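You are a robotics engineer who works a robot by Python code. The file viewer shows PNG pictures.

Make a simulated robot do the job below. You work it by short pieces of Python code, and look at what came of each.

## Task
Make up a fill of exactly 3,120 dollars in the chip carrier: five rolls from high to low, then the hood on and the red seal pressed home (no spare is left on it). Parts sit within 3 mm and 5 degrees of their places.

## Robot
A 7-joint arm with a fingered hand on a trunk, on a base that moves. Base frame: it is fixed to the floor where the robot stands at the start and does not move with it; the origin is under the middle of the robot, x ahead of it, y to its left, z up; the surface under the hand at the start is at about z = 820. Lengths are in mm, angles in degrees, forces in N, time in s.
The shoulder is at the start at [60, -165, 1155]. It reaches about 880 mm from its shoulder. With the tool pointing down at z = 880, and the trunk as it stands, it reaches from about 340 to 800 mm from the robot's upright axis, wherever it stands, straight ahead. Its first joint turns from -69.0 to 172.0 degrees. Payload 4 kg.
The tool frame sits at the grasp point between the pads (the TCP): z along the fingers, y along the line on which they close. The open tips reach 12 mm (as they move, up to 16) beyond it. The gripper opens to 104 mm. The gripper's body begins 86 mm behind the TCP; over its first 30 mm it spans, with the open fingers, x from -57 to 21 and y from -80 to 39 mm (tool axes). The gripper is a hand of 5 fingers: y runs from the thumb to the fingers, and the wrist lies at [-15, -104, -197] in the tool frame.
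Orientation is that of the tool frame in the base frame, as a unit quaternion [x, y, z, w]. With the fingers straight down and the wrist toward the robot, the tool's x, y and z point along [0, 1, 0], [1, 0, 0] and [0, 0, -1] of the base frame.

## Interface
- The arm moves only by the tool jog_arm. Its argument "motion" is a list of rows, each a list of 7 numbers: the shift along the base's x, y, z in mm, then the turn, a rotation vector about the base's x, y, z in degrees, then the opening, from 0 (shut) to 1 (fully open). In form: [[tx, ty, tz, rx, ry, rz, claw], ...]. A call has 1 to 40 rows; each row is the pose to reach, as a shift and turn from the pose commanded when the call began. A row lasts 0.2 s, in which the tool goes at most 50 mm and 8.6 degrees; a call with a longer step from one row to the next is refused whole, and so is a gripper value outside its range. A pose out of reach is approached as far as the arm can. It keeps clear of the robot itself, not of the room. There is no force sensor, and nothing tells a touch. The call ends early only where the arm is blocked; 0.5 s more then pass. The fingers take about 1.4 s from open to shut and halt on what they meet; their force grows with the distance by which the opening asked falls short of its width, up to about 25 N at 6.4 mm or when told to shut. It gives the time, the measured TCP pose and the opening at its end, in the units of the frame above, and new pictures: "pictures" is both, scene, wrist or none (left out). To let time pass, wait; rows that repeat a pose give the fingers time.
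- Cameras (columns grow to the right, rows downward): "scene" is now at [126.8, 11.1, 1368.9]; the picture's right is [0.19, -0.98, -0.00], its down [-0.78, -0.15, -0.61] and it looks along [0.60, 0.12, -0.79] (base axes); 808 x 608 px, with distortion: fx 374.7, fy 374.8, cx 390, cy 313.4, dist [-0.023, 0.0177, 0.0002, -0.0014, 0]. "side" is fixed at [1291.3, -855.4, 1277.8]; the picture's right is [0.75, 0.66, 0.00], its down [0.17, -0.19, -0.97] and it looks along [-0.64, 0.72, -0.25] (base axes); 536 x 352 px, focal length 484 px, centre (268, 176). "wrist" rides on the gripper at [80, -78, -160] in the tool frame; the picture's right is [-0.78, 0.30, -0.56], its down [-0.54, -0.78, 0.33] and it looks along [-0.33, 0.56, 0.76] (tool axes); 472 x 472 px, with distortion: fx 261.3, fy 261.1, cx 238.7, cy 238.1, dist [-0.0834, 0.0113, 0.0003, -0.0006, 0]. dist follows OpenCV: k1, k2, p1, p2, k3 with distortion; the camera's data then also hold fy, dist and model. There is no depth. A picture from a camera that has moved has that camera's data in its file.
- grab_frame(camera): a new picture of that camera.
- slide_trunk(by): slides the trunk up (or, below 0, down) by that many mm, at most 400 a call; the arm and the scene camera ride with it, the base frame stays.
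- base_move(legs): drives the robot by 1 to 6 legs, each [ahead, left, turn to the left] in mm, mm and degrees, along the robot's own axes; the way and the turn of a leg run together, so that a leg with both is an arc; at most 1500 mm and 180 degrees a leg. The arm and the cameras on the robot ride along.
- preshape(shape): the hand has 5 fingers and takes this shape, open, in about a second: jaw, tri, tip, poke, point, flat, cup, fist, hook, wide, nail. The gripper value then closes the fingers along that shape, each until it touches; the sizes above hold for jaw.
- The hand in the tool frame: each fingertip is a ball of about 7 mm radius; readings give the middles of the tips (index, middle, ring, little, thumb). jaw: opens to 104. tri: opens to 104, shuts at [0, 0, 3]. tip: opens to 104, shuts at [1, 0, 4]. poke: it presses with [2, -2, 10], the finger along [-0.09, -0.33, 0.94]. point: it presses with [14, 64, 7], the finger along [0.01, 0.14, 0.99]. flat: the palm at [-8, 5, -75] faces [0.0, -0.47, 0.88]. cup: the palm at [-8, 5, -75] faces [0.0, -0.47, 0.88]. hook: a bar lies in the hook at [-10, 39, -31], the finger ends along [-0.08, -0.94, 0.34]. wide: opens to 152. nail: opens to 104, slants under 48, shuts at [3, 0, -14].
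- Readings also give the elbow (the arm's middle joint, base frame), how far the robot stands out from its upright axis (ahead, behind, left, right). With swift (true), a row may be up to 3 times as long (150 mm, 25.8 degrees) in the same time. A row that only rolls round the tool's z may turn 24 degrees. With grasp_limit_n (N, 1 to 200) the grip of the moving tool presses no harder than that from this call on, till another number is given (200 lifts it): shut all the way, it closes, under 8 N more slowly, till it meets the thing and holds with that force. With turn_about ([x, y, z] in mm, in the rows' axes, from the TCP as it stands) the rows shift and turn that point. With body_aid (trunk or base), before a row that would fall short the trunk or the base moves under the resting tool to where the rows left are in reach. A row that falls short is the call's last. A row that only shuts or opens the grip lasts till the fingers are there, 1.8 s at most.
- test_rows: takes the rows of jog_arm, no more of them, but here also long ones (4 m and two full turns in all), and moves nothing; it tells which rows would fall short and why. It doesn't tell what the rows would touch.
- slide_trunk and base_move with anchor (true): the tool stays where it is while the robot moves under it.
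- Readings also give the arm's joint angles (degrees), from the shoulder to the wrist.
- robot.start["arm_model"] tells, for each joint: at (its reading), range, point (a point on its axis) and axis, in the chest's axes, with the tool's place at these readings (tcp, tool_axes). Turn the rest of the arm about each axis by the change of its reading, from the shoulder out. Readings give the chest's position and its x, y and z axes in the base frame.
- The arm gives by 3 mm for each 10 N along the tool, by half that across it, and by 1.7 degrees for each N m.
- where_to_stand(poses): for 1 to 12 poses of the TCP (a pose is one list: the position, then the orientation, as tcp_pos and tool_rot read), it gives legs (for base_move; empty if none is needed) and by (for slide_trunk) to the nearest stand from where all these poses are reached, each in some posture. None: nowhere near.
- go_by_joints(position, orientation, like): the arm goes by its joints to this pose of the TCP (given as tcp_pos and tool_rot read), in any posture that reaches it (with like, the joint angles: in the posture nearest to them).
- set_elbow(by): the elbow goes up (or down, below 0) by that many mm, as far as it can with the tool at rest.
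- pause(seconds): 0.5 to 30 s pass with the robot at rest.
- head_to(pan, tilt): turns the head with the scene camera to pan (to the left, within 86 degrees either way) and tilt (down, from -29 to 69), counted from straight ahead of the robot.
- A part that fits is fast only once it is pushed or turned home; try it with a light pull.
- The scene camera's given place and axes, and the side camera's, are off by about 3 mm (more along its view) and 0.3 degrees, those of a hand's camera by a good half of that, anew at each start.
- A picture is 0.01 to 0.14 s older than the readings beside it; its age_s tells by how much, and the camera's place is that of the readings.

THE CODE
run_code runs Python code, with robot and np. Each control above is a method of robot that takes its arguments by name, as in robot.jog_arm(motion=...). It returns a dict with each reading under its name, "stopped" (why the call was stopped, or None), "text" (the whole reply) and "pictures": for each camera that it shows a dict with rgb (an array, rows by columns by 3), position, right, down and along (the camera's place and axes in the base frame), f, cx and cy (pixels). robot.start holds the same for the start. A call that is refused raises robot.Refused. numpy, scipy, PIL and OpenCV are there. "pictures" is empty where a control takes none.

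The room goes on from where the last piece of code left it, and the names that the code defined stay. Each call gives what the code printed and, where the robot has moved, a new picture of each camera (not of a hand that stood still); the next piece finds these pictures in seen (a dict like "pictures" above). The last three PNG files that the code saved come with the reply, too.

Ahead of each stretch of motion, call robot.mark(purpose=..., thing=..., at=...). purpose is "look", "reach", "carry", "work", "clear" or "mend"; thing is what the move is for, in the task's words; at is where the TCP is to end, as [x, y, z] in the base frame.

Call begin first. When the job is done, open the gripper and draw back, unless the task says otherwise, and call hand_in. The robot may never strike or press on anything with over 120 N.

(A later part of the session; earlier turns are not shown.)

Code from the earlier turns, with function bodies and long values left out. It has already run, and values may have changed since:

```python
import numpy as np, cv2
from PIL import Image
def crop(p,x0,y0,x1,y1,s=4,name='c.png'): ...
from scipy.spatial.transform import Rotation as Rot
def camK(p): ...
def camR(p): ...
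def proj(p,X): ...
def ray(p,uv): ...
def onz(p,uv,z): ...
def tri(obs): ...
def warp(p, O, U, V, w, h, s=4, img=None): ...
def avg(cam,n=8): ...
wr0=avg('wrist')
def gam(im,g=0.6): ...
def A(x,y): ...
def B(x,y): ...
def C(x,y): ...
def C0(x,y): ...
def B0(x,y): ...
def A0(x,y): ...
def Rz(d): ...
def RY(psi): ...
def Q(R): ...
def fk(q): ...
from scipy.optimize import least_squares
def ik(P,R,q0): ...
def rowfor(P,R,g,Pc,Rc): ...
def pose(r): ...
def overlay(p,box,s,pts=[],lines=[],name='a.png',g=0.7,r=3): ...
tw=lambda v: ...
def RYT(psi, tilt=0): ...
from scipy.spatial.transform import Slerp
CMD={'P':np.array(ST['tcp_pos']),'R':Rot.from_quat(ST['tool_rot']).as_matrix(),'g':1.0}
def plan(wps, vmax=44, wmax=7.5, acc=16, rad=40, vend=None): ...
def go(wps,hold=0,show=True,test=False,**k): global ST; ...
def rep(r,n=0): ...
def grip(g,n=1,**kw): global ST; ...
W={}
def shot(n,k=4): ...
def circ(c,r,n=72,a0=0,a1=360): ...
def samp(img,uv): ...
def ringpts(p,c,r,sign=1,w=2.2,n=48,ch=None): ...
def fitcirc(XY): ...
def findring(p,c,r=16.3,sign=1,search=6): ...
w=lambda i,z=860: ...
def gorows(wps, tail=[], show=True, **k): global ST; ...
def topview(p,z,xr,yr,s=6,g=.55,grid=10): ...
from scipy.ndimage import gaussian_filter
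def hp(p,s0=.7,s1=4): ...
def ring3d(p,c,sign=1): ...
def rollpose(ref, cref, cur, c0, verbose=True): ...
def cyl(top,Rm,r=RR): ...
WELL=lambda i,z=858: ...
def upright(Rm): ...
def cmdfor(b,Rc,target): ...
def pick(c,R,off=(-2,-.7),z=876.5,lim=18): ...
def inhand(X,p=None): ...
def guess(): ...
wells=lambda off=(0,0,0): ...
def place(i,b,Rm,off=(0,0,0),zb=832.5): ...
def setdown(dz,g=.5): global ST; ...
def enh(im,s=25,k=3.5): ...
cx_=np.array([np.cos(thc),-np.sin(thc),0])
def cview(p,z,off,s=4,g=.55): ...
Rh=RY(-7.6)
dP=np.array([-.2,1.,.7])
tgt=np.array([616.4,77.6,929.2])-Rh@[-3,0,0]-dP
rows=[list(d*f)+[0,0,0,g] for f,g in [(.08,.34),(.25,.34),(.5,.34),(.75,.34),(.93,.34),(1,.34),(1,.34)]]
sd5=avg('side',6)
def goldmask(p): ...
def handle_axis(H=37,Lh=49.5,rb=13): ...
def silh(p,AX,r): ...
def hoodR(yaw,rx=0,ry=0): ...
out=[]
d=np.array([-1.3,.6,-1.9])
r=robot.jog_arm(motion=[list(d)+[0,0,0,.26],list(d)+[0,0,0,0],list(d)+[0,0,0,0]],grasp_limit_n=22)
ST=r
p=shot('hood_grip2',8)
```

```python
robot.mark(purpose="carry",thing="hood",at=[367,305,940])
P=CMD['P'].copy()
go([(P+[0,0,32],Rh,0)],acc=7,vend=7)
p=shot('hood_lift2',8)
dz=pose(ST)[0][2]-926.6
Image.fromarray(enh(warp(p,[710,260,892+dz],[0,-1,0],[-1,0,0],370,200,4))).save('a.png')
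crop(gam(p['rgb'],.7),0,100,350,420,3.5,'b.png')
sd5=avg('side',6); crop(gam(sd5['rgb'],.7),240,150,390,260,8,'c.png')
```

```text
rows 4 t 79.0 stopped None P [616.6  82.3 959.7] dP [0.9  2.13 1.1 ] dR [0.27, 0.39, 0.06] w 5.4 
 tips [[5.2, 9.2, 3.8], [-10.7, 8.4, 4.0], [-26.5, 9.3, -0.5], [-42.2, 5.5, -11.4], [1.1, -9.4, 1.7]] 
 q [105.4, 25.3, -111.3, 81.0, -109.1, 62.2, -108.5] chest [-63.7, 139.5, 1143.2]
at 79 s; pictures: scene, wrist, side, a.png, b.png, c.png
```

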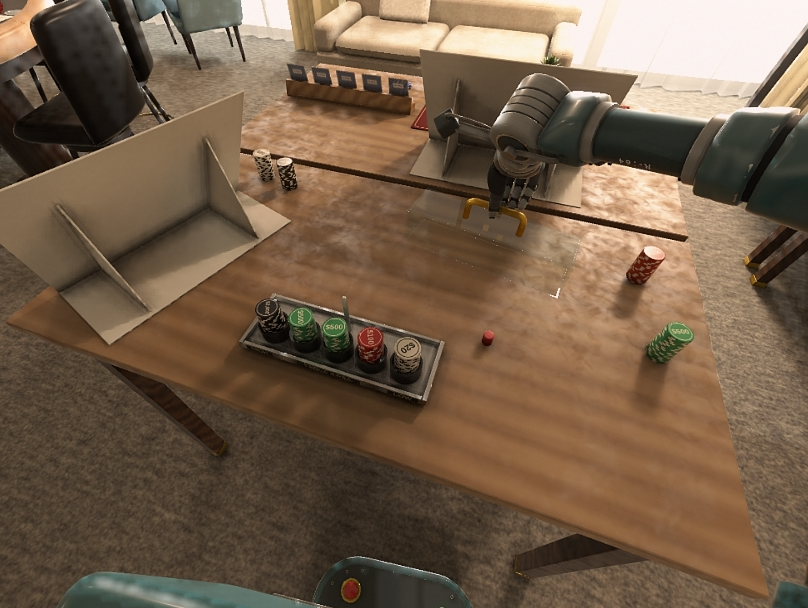

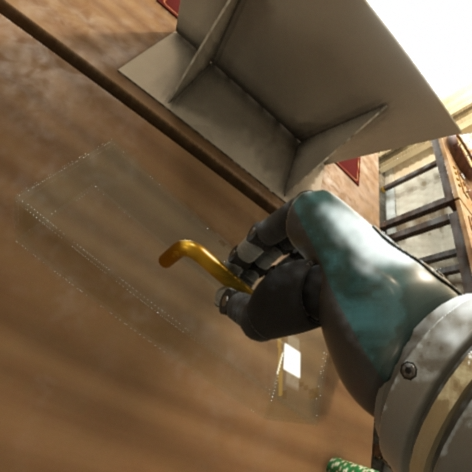

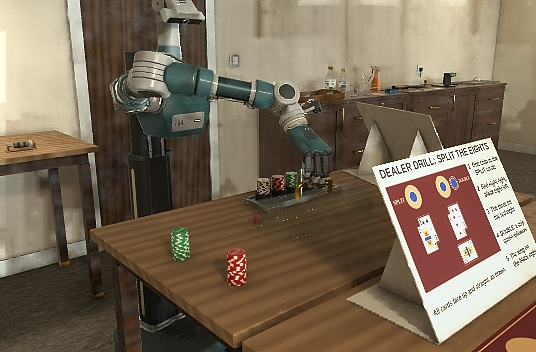

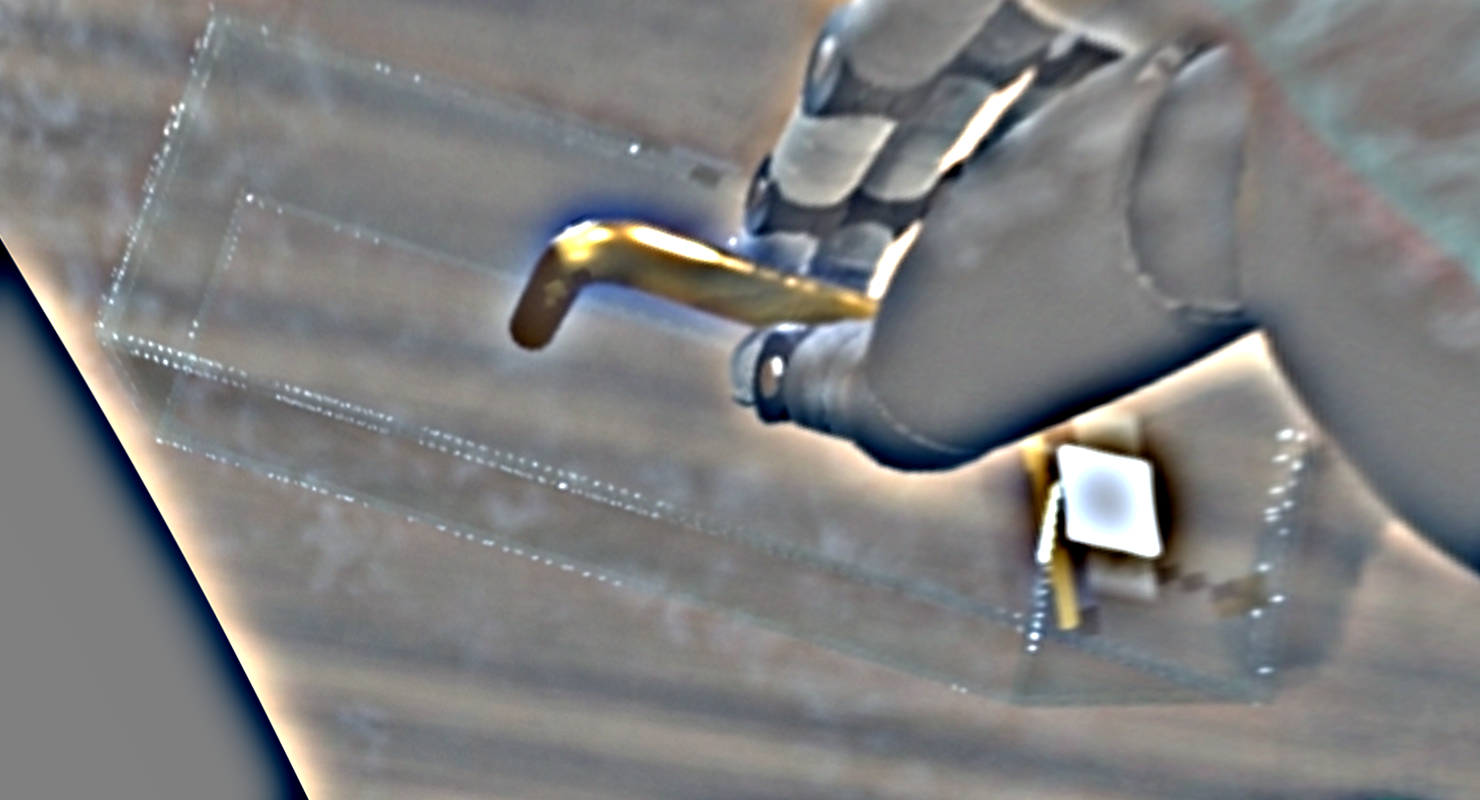

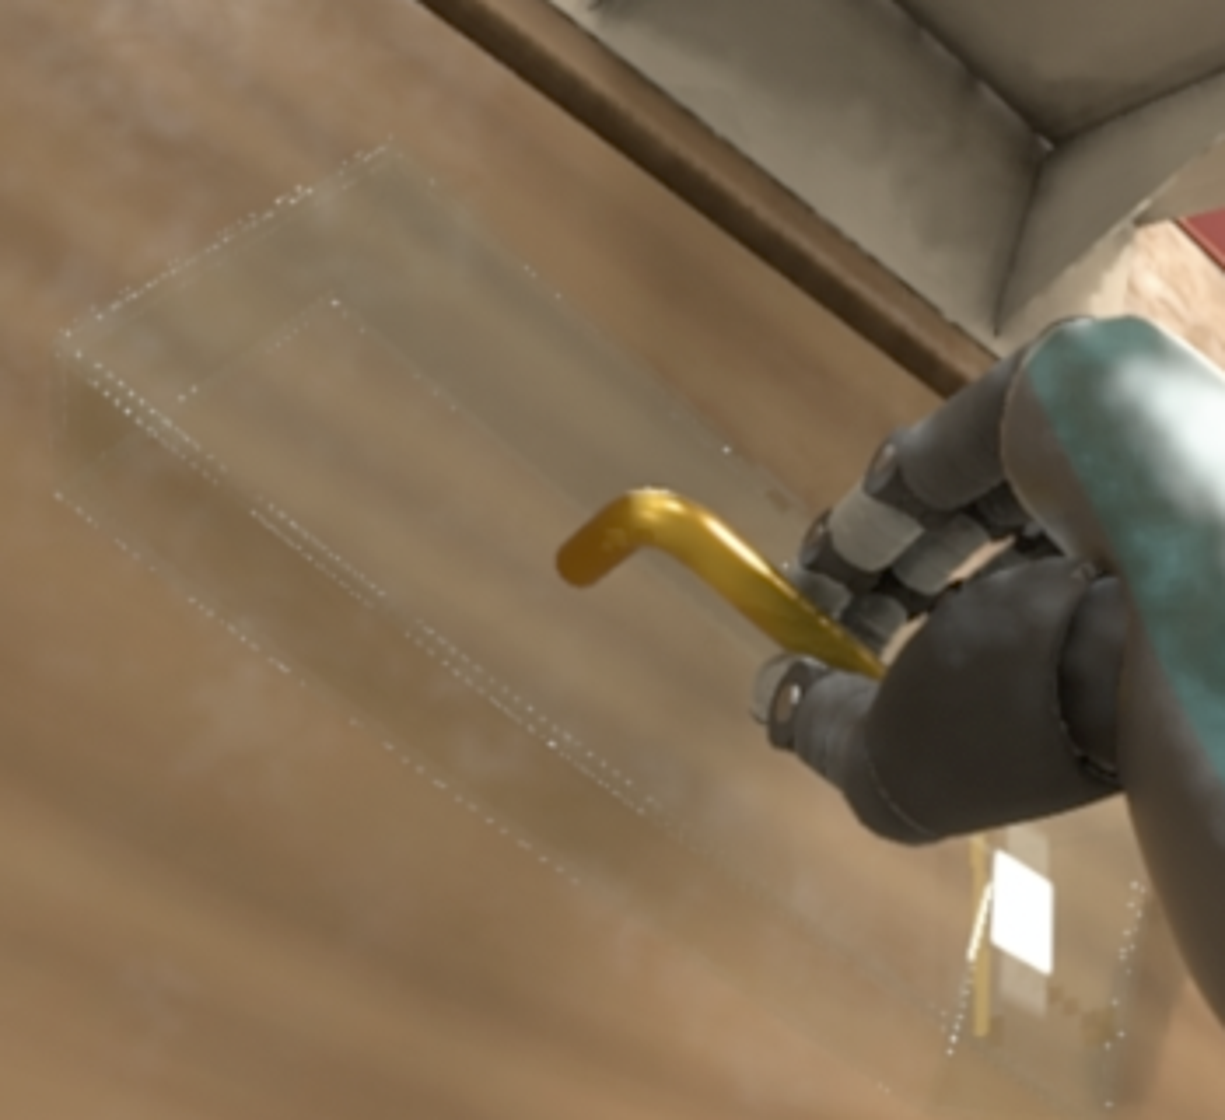

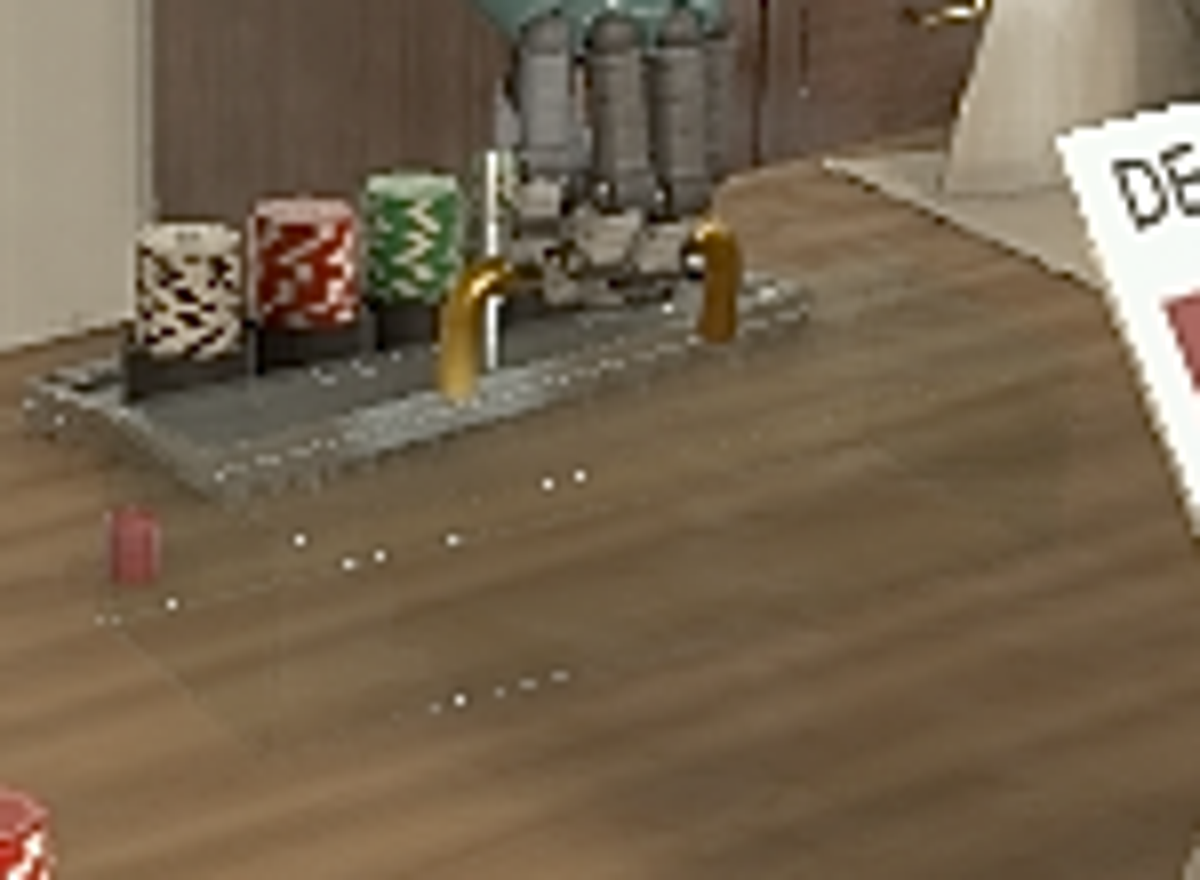

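```python
HA0,HA1,HL,HH=-36.3,58.3,151.6,72.
def hoodlines(c,R,inner=False):
    t=3 if inner else 0
    a0,a1,l=HA0+t,HA1-t,HL-t
    top=np.array([[a0,l,0],[a1,l,0],[a1,-l,0],[a0,-l,0],[a0,l,0]]); bot=top+[0,0,-HH]
    def dens(P): return np.concatenate([np.linspace(P[i],P[i+1],12) for i in range(len(P)-1)])
    Ls=[dens(top),dens(bot)]+[dens(np.array([top[i],bot[i]])) for i in range(4)]
    if not inner: Ls+=[circ([41,0,0],6)]
    AX=handle_axis()@R.T+c
    return [L@R.T+c for L in Ls]
def hR(x): return Rz(x[3])@Rot.from_euler('xy',[x[4],x[5]],degrees=True).as_matrix()
def unwarp(p,O,s,u,v): return proj(p,np.array(O,float)+[-v/s,-u/s,0])[0]
def handle_edges(p,x,idx,w=2.0):
    AX=(handle_axis()@hR(x).T+x[:3]); g=gaussian_filter(goldmask(p),.5); out=[]
    for sgn,e in zip((1,-1),silh(p,AX,6)):
        for i in idx:
            a=proj(p,AX[i])[0];b_=proj(p,e[i])[0]; n=(b_-a)/np.linalg.norm(b_-a)
            ts=np.arange(-w*1.5,w*1.5+.01,.1); v=samp(g,b_+ts[:,None]*n)
            lo,hi=v[-4:].mean(),v[:4].mean()
            if hi-lo<.4: continue
            k=np.argmin(np.abs(v-(lo+hi)/2)); out.append((i,sgn,b_+ts[k]*n))
    return out
def fithood(obs_pts,obs_lines,x0,hand=None,hw=1.0):
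    # obs_pts: (p,model pt,uv); obs_lines: (p,model A,model B,uv)
    def f(x):
        R=hR(x);r=[]
        for p,M,uv in obs_pts: r+=list(proj(p,R@np.array(M,float)+x[:3])[0]-uv)
        for p,A_,B_,uv in obs_lines:
            A2=R@np.array(A_,float)+x[:3]-p['position'];B2=R@np.array(B_,float)+x[:3]-p['position']
            n=np.cross(A2,B2);n/=np.linalg.norm(n); r.append(p['f']*n@ray(p,uv)[0])
        if hand:
            p,E=hand; AX=handle_axis()@R.T+x[:3]; S_=dict(zip((1,-1),silh(p,AX,6+x[6])))
            for i,sgn,uv in E:
                a=proj(p,AX[i])[0];b_=proj(p,S_[sgn][i])[0]; n=(b_-a)/np.linalg.norm(b_-a); r.append(hw*n@(b_-uv))
        r.append(x[6]*.5)
        return np.array(r)
    s=least_squares(f,np.r_[x0[:6],0],loss='soft_l1',f_scale=.6)
    cov=np.linalg.inv(s.jac.T@s.jac)*.25
    return s.x,s.fun,np.sqrt(np.diag(cov))
def showhood(p,x,box,s,name,extra=[],g=.7):
    R=hR(x); AX=handle_axis()@R.T+x[:3]
    return overlay(p,box,s,[],hoodlines(x[:3],R)+list(silh(p,AX,6))+[circ([0,49.5,0],6)@R.T+x[:3]]+extra,name,g=g)
# check on the standing hood first
q=W['hood_hover']; O1=[700,260,892]
pts=[(q,[HA1,HL,0],unwarp(q,O1,4,157,24)),(q,[HA0,HL,0],unwarp(q,O1,4,113,400)),(q,[HA0,-HL,0],unwarp(q,O1,4,1312,558)),(q,[HA0,HL,-HH],unwarp(q,O1,4,168,443)),(q,[0,49.5,0],unwarp(q,O1,4,531,309)),(q,[0,-49.5,0],unwarp(q,O1,4,928,360)),(q,[HA0,-HL,-HH],unwarp(q,O1,4,1098,564))]
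x,r_,sd_=fithood(pts,[],np.array([616,77,892,-7.5,0,0])); print(x,r_,sd_)
q=p; O2=[710,260,892+dz]; U=lambda u,v: unwarp(q,O2,4,u,v)
pts=[(q,[HA1,HL,0],U(212,6)),(q,[HA0,HL,0],U(95,340)),(q,[HA0,HL,-HH],U(155,440)),(q,[HA1-3,HL-3,-HH],U(248,198)),(q,[HA0,-HL,-HH],U(1012,702)),(q,[HA0,-HL,0],U(1275,703)),(q,[0,49.5,0],U(531,329))]
lines=[(q,[HA0,HL,-HH],[HA0,-HL,-HH],U(u,v)) for u,v in[(300,484),(600,577),(960,688)]]+[(q,[HA1,HL,0],[HA1,-HL,0],U(u,v)) for u,v in[(415,76),(634,147)]]
x,r_,sd_=fithood(pts,lines,np.array([616,77,925,-17,0,7])); print(x,r_,sd_)
E=handle_edges(q,x,list(range(1,6))+list(range(14,20))); print(len(E))
x,r_,sd_=fithood(pts,lines,x,(q,E),.7); print(x,r_,sd_)
XH=x; print('bar in hand',inhand(x[:3]+hR(x)@[0,0,37]), 'bottom corners z',[(x[:3]+hR(x)@[a,l,-HH])[2].round(1) for a in(HA0,HA1) for l in(HL,-HL)])
showhood(q,x,(0,120,350,440),3.5,'a.png')
showhood(sd5,np.r_[x[:3]+[-.5,-1,1],x[3:]],(240,150,390,260),8,'b.png')
```

```text
[616.32  77.71 892.17  -7.46  -0.22  -0.9    0.  ] [ 0.24  0.02 -1.15 -0.19  0.05 -0.14  0.42  0.21  0.45  0.2  -0.34 -0.1  -0.09  0.03  0.  ] [0.29 0.36 0.55 0.11 0.25 0.37 1.  ]
[613.48  79.83 924.05 -16.94   0.55   5.99   0.  ] [ 0.31 -0.06 -0.94 -0.16  0.67  0.73 -0.09  0.66  0.02  0.69 -1.87 -0.56 -0.05  0.01 -0.3  -0.06  0.04  1.58  2.09  0.  ] [0.32 0.31 0.51 0.12 0.2  0.29 1.  ]
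18
[613.69  79.76 924.12 -16.92   0.54   6.2   -0.72] [ 0.36 -0.02 -0.72 -0.43  0.57  0.76 -0.21  0.8   0.19  0.73 -1.58 -0.83  0.12 -0.2  -0.34 -0.06  0.08  1.61  2.15  0.15  0.08  0.07  0.14  0.13
 -0.6  -0.52  0.16  0.08  0.14  0.13  0.18 -0.01 -0.07  0.    0.01 -0.06 -0.06 -0.36] [0.26 0.17 0.52 0.11 0.16 0.22 0.15]
bar in hand [-3.89  1.32 -1.23] bottom corners z [np.float64(857.9), np.float64(855.0), np.float64(847.7), np.float64(844.8)]
at 79 s; pictures: a.png, b.png
```

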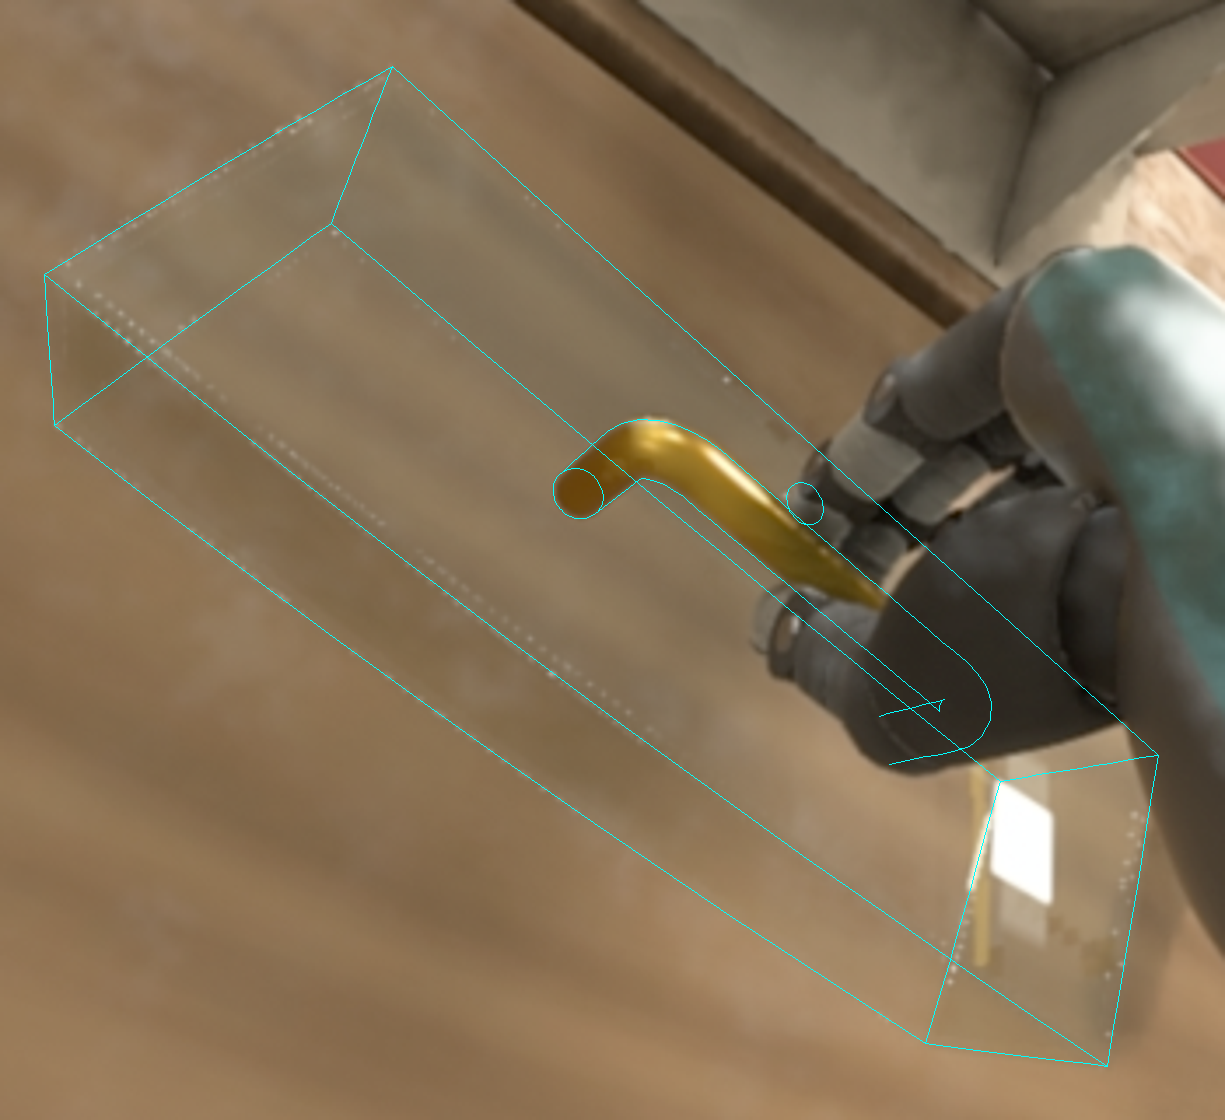

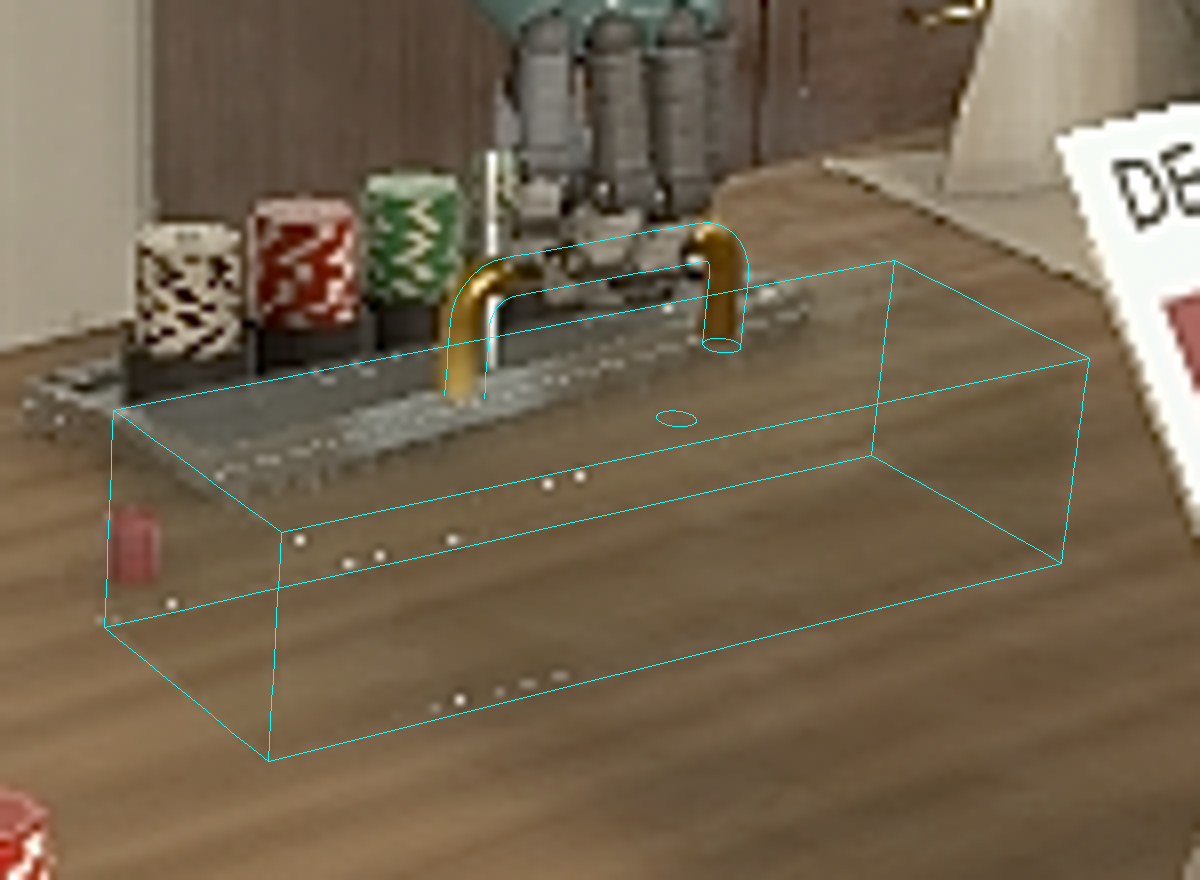

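```python
def hoodcmd(x,bar_t,yaw_t,droll,dpitch):
    # new command that brings the bar's middle to bar_t and turns the hand about it
    bar=x[:3]+hR(x)@[0,0,37]
    Rc=Rz(yaw_t)@Rot.from_euler('xy',[droll,dpitch],degrees=True).as_matrix()@Rz(-x[3])
    return cmdfor(bar,Rc,bar_t)
P1,R1=hoodcmd(XH,[605,88,985],-7.9,-.6,-12)
go([(P1,R1,0)],acc=9,vend=8,wmax=6,hold=2)
print('short' in ST['text'])
p=shot('hood_lift3',8)
def predict(xprev,pprev,pcur):
    P0_,R0_=pose(pprev['st']);P1_,R1_=pose(pcur['st']); D=R1_@R0_.T
    c=P1_+D@(xprev[:3]-P0_); R=D@hR(xprev)
    f=lambda v: Rot.from_matrix(hR(np.r_[0,0,0,v])@R.T).as_rotvec()
    return np.r_[c,least_squares(f,xprev[3:6]).x]
xp=predict(XH,W['hood_lift2'],p); print(xp)
O3=[700,280,950]
Image.fromarray(enh(warp(p,O3,[0,-1,0],[-1,0,0],380,190,4))).save('a.png')
showhood(p,xp,(0,100,350,440),3.5,'b.png')
```

```text
rows 9 t 80.9 stopped None P [602.2  91.2 983.1] dP [-0.76  1.52  0.82] dR [0.2, 0.33, -0.04] w 5.7 
 tips [[6.5, 9.9, 3.1], [-10.7, 9.0, 4.0], [-26.9, 9.6, -0.3], [-42.2, 5.5, -11.4], [1.1, -9.4, 1.7]] 
 q [108.4, 29.8, -113.2, 94.5, -124.8, 58.6, -101.8] chest [-64.0, 139.3, 1143.2]
False
[607.09  86.84 947.92  -8.09  -0.03  -5.9 ]
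at 81 s; pictures: scene, wrist, side, a.png, b.png
```

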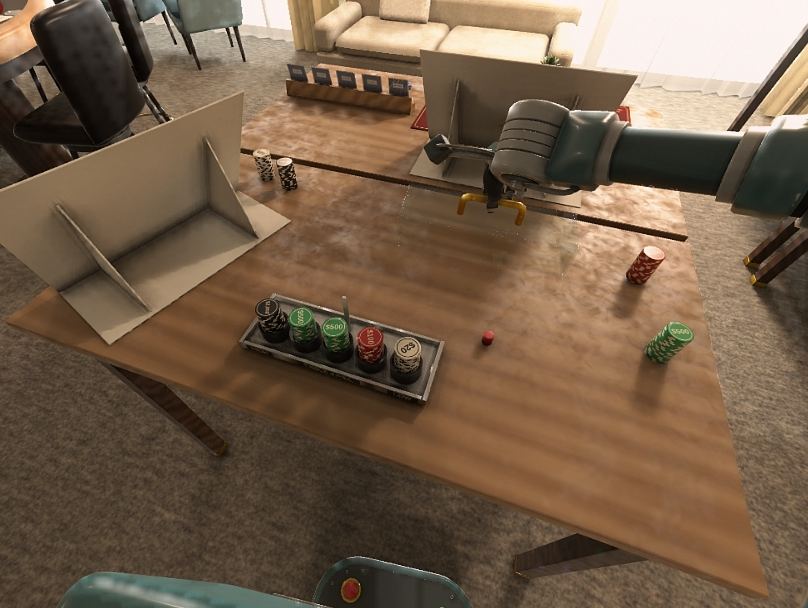

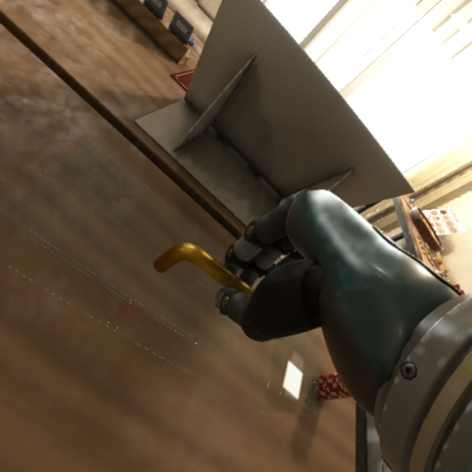

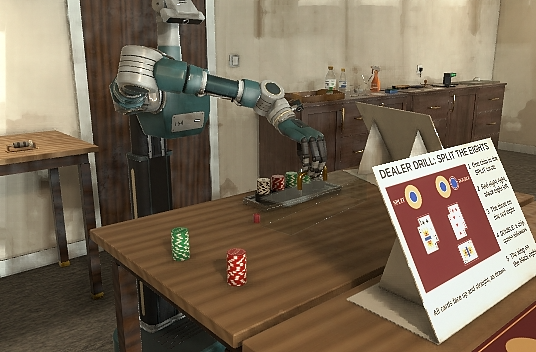

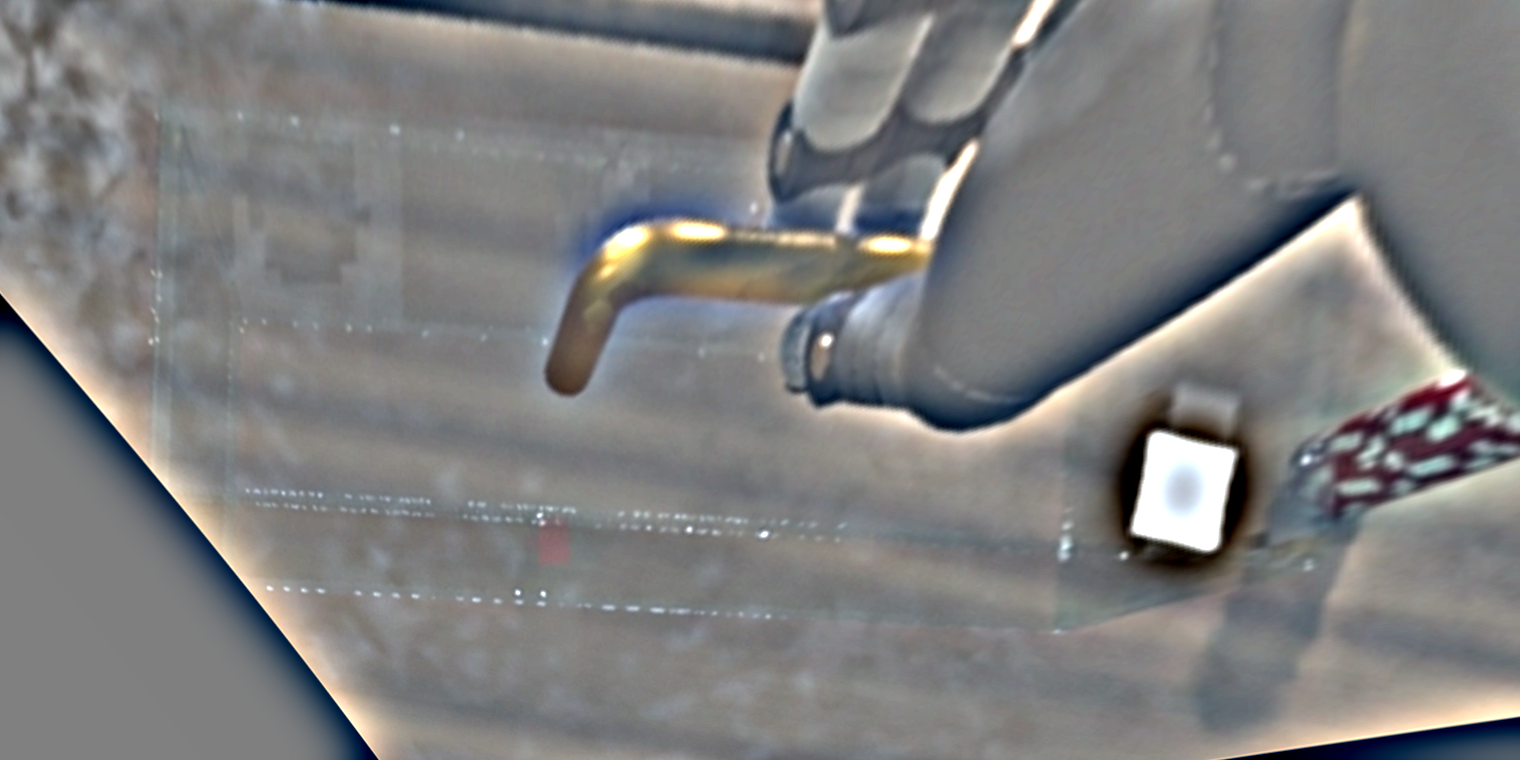

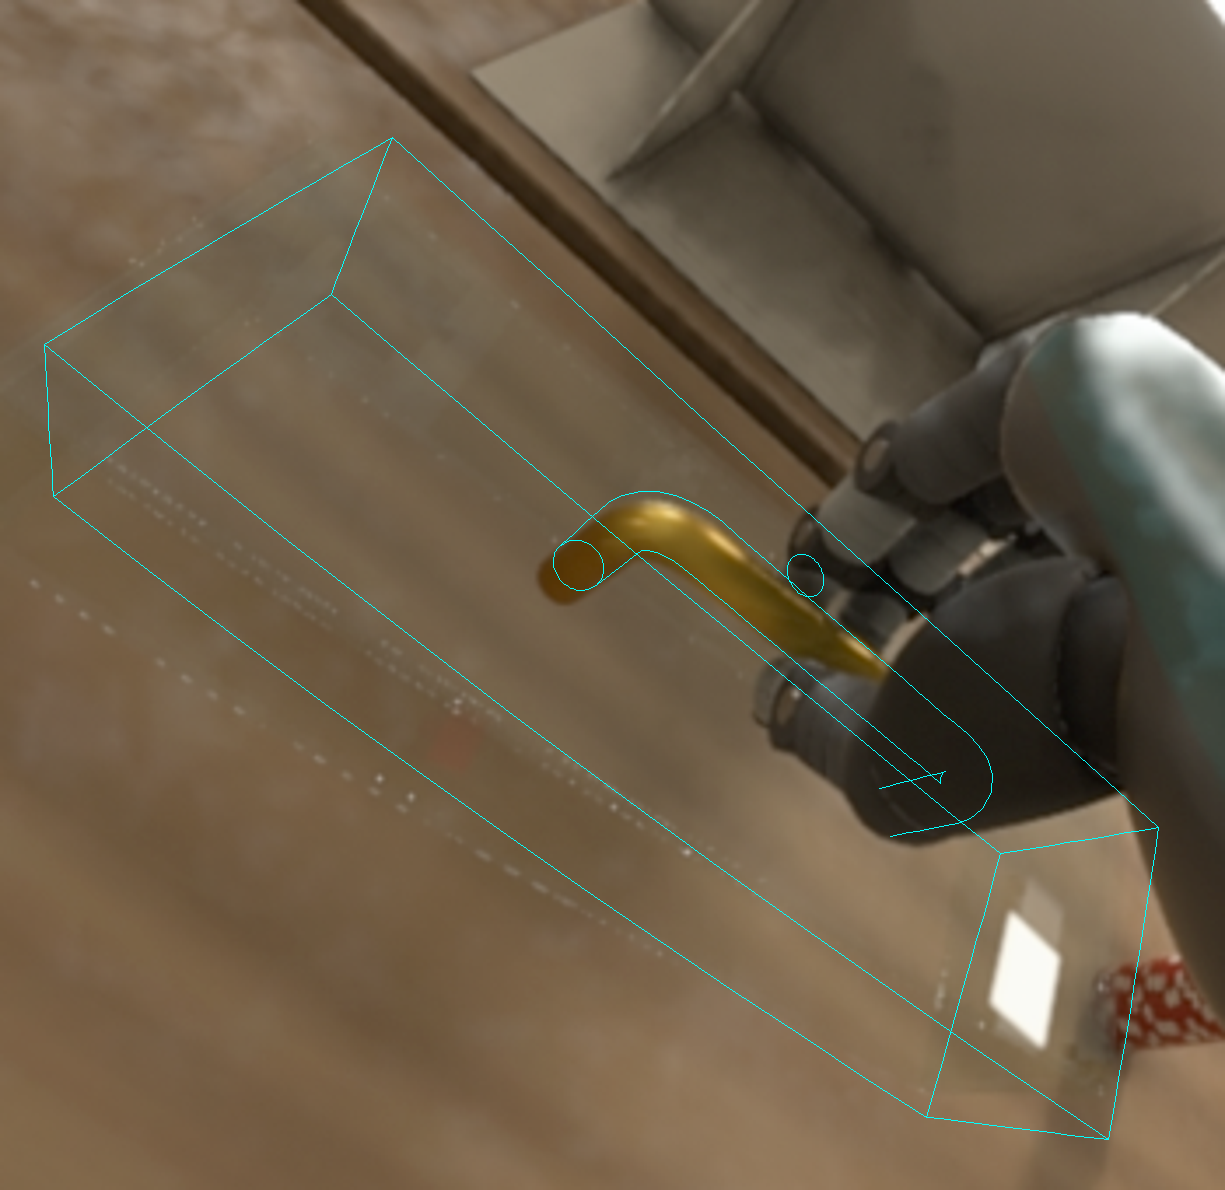

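```python
q=p; U=lambda u,v: unwarp(q,O3,4,u,v)
pts=[(q,[HA1,HL,0],U(157,105)),(q,[HA1-3,HL-3,-HH],U(238,320)),(q,[HA0,-HL,-HH],U(1055,632)),(q,[0,49.5,0],U(567,374))]
lines=[(q,[HA0,HL,-HH],[HA0,-HL,-HH],U(u,v)) for u,v in[(272,588),(545,603),(770,617)]]+[(q,[HA1-1,HL,0],[HA1-1,-HL,0],U(u,v)) for u,v in[(240,116),(395,129)]]
lines+=[(q,[HA0,HL,0],[HA1,HL,0],U(u,v)) for u,v in[(155,275),(151,341)]]+[(q,[HA0,HL,-2],[HA0,-HL,-2],U(u,v)) for u,v in[(300,506),(763,534)]]
lines+=[(q,[HA1-3,HL,-HH],[HA1-3,-HL,-HH],U(u,v)) for u,v in[(545,341),(702,352)]]
x,r_,sd_=fithood(pts,lines,xp); print(x,r_,sd_)
E=handle_edges(q,x,list(range(1,6))+list(range(14,20))); print(len(E))
x,r_,sd_=fithood(pts,lines,x,(q,E),.7); print(x,r_,sd_)
XH3=x; print('bar in hand',inhand(x[:3]+hR(x)@[0,0,37]))
showhood(q,x,(0,120,350,440),3.5,'a.png')
q=W['hood_grip2'];U=lambda u,v: unwarp(q,O1,4,u,v)
pts=[(q,[HA1,HL,0],U(178,3)),(q,[HA0,HL,0],U(112,365)),(q,[HA0,HL,-HH],U(172,431)),(q,[HA1-3,HL-3,-HH],U(238,174)),(q,[HA0,-HL,-HH],U(1045,605)),(q,[HA0,-HL,0],U(1298,600)),(q,[0,49.5,0],U(531,305))]
x,r_,sd_=fithood(pts,[],np.array([616,77,893,-11,0,2])); print('grip2',x,r_,inhand(x[:3]+hR(x)@[0,0,37],q))
```

```text
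[605.25  89.58 947.61  -2.41   1.92  -1.95   0.  ] [ 1.05 -0.1   0.28  1.1  -0.04 -0.41 -0.85 -0.91 -0.72 -0.47  0.28  0.74  1.    0.3  -0.28 -0.74 -0.11 -0.35 -0.15  0.  ] [0.41 0.53 0.52 0.19 0.27 0.27 1.  ]
22
[605.12  89.1  947.91  -2.29   2.13  -1.86  -0.55] [ 1.39 -0.25  0.19  1.01  0.02 -0.41 -0.17 -0.6  -0.93 -0.6   0.22  1.    1.22  0.18 -0.43 -0.72 -0.04 -0.38 -0.2   0.27  0.25  0.22  0.27  0.25
 -0.43 -0.97 -0.28  0.21  0.35 -0.42  0.12  0.13  0.21  0.22 -0.05 -0.2  -0.07 -0.06 -0.12 -0.11 -0.03 -0.28] [0.32 0.16 0.43 0.14 0.15 0.18 0.12]
bar in hand [-3.53  1.89 -1.28]
grip2 [614.89  78.24 890.96 -11.26  -0.48   0.78   0.  ] [ 0.8   0.41 -2.77 -0.47  1.1   0.83 -0.73 -0.13  0.04 -0.42 -0.21  0.29  0.27 -0.21  0.  ] [-4.29  1.51 -1.37]
at 81 s; pictures: a.png
```

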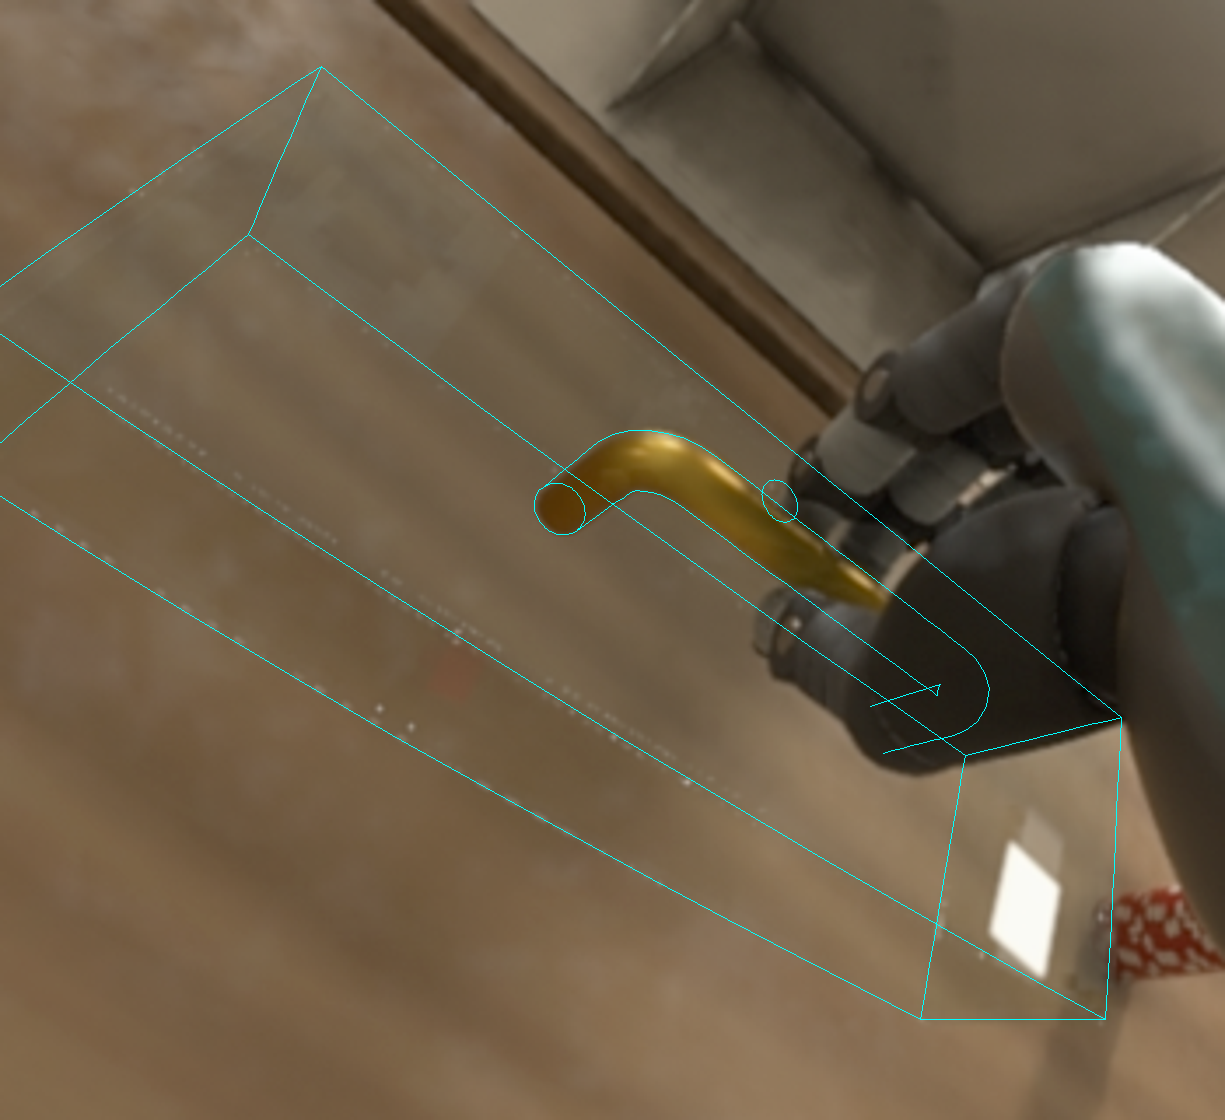

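```python
HT=WELL(3,0)+cx_*1.2+[-.5,-.5,0]
P2,R2=hoodcmd(XH3,[HT[0],HT[1],1041],-7.9,-2.2,1.0)
Pm=CMD['P']+[-35,30,58]
Rm_=Slerp([0,1],Rot.from_matrix([CMD['R'],R2]))(.25).as_matrix()
wp=[(Pm,Rm_,0),(P2,R2,0)]
go(wp,vmax=30,acc=6,vend=5,rad=45,test=True)
go(wp,vmax=30,acc=6,vend=5,rad=45,hold=2)
print('short' in ST['text'])
p=shot('hood_over',8)
xp=predict(XH3,W['hood_lift3'],p); print(xp)
O4=[450,490,1004]
Image.fromarray(enh(warp(p,O4,[0,-1,0],[-1,0,0],380,190,4))).save('a.png')
showhood(p,xp,(0,100,350,440),3.5,'b.png')
```

```text
17 every row is in reach
rows 19 t 85.2 stopped None P [ 363.7  304.9 1038.9] dP [-0.98  1.08  0.58] dR [0.02, 0.37, -0.02] w 5.0 
 tips [[6.7, 8.2, 2.8], [-11.2, 8.2, 4.0], [-26.9, 9.6, -0.3], [-42.2, 5.5, -11.4], [0.9, -9.4, 1.4]] 
 q [117.2, -2.8, -97.4, 108.8, -108.4, 96.6, -67.4] chest [-66.3, 141.5, 1144.8]
False
[ 365.58  301.15 1003.78   -7.79   -0.28   -0.83]
at 85 s; pictures: scene, wrist, side, a.png, b.png
```

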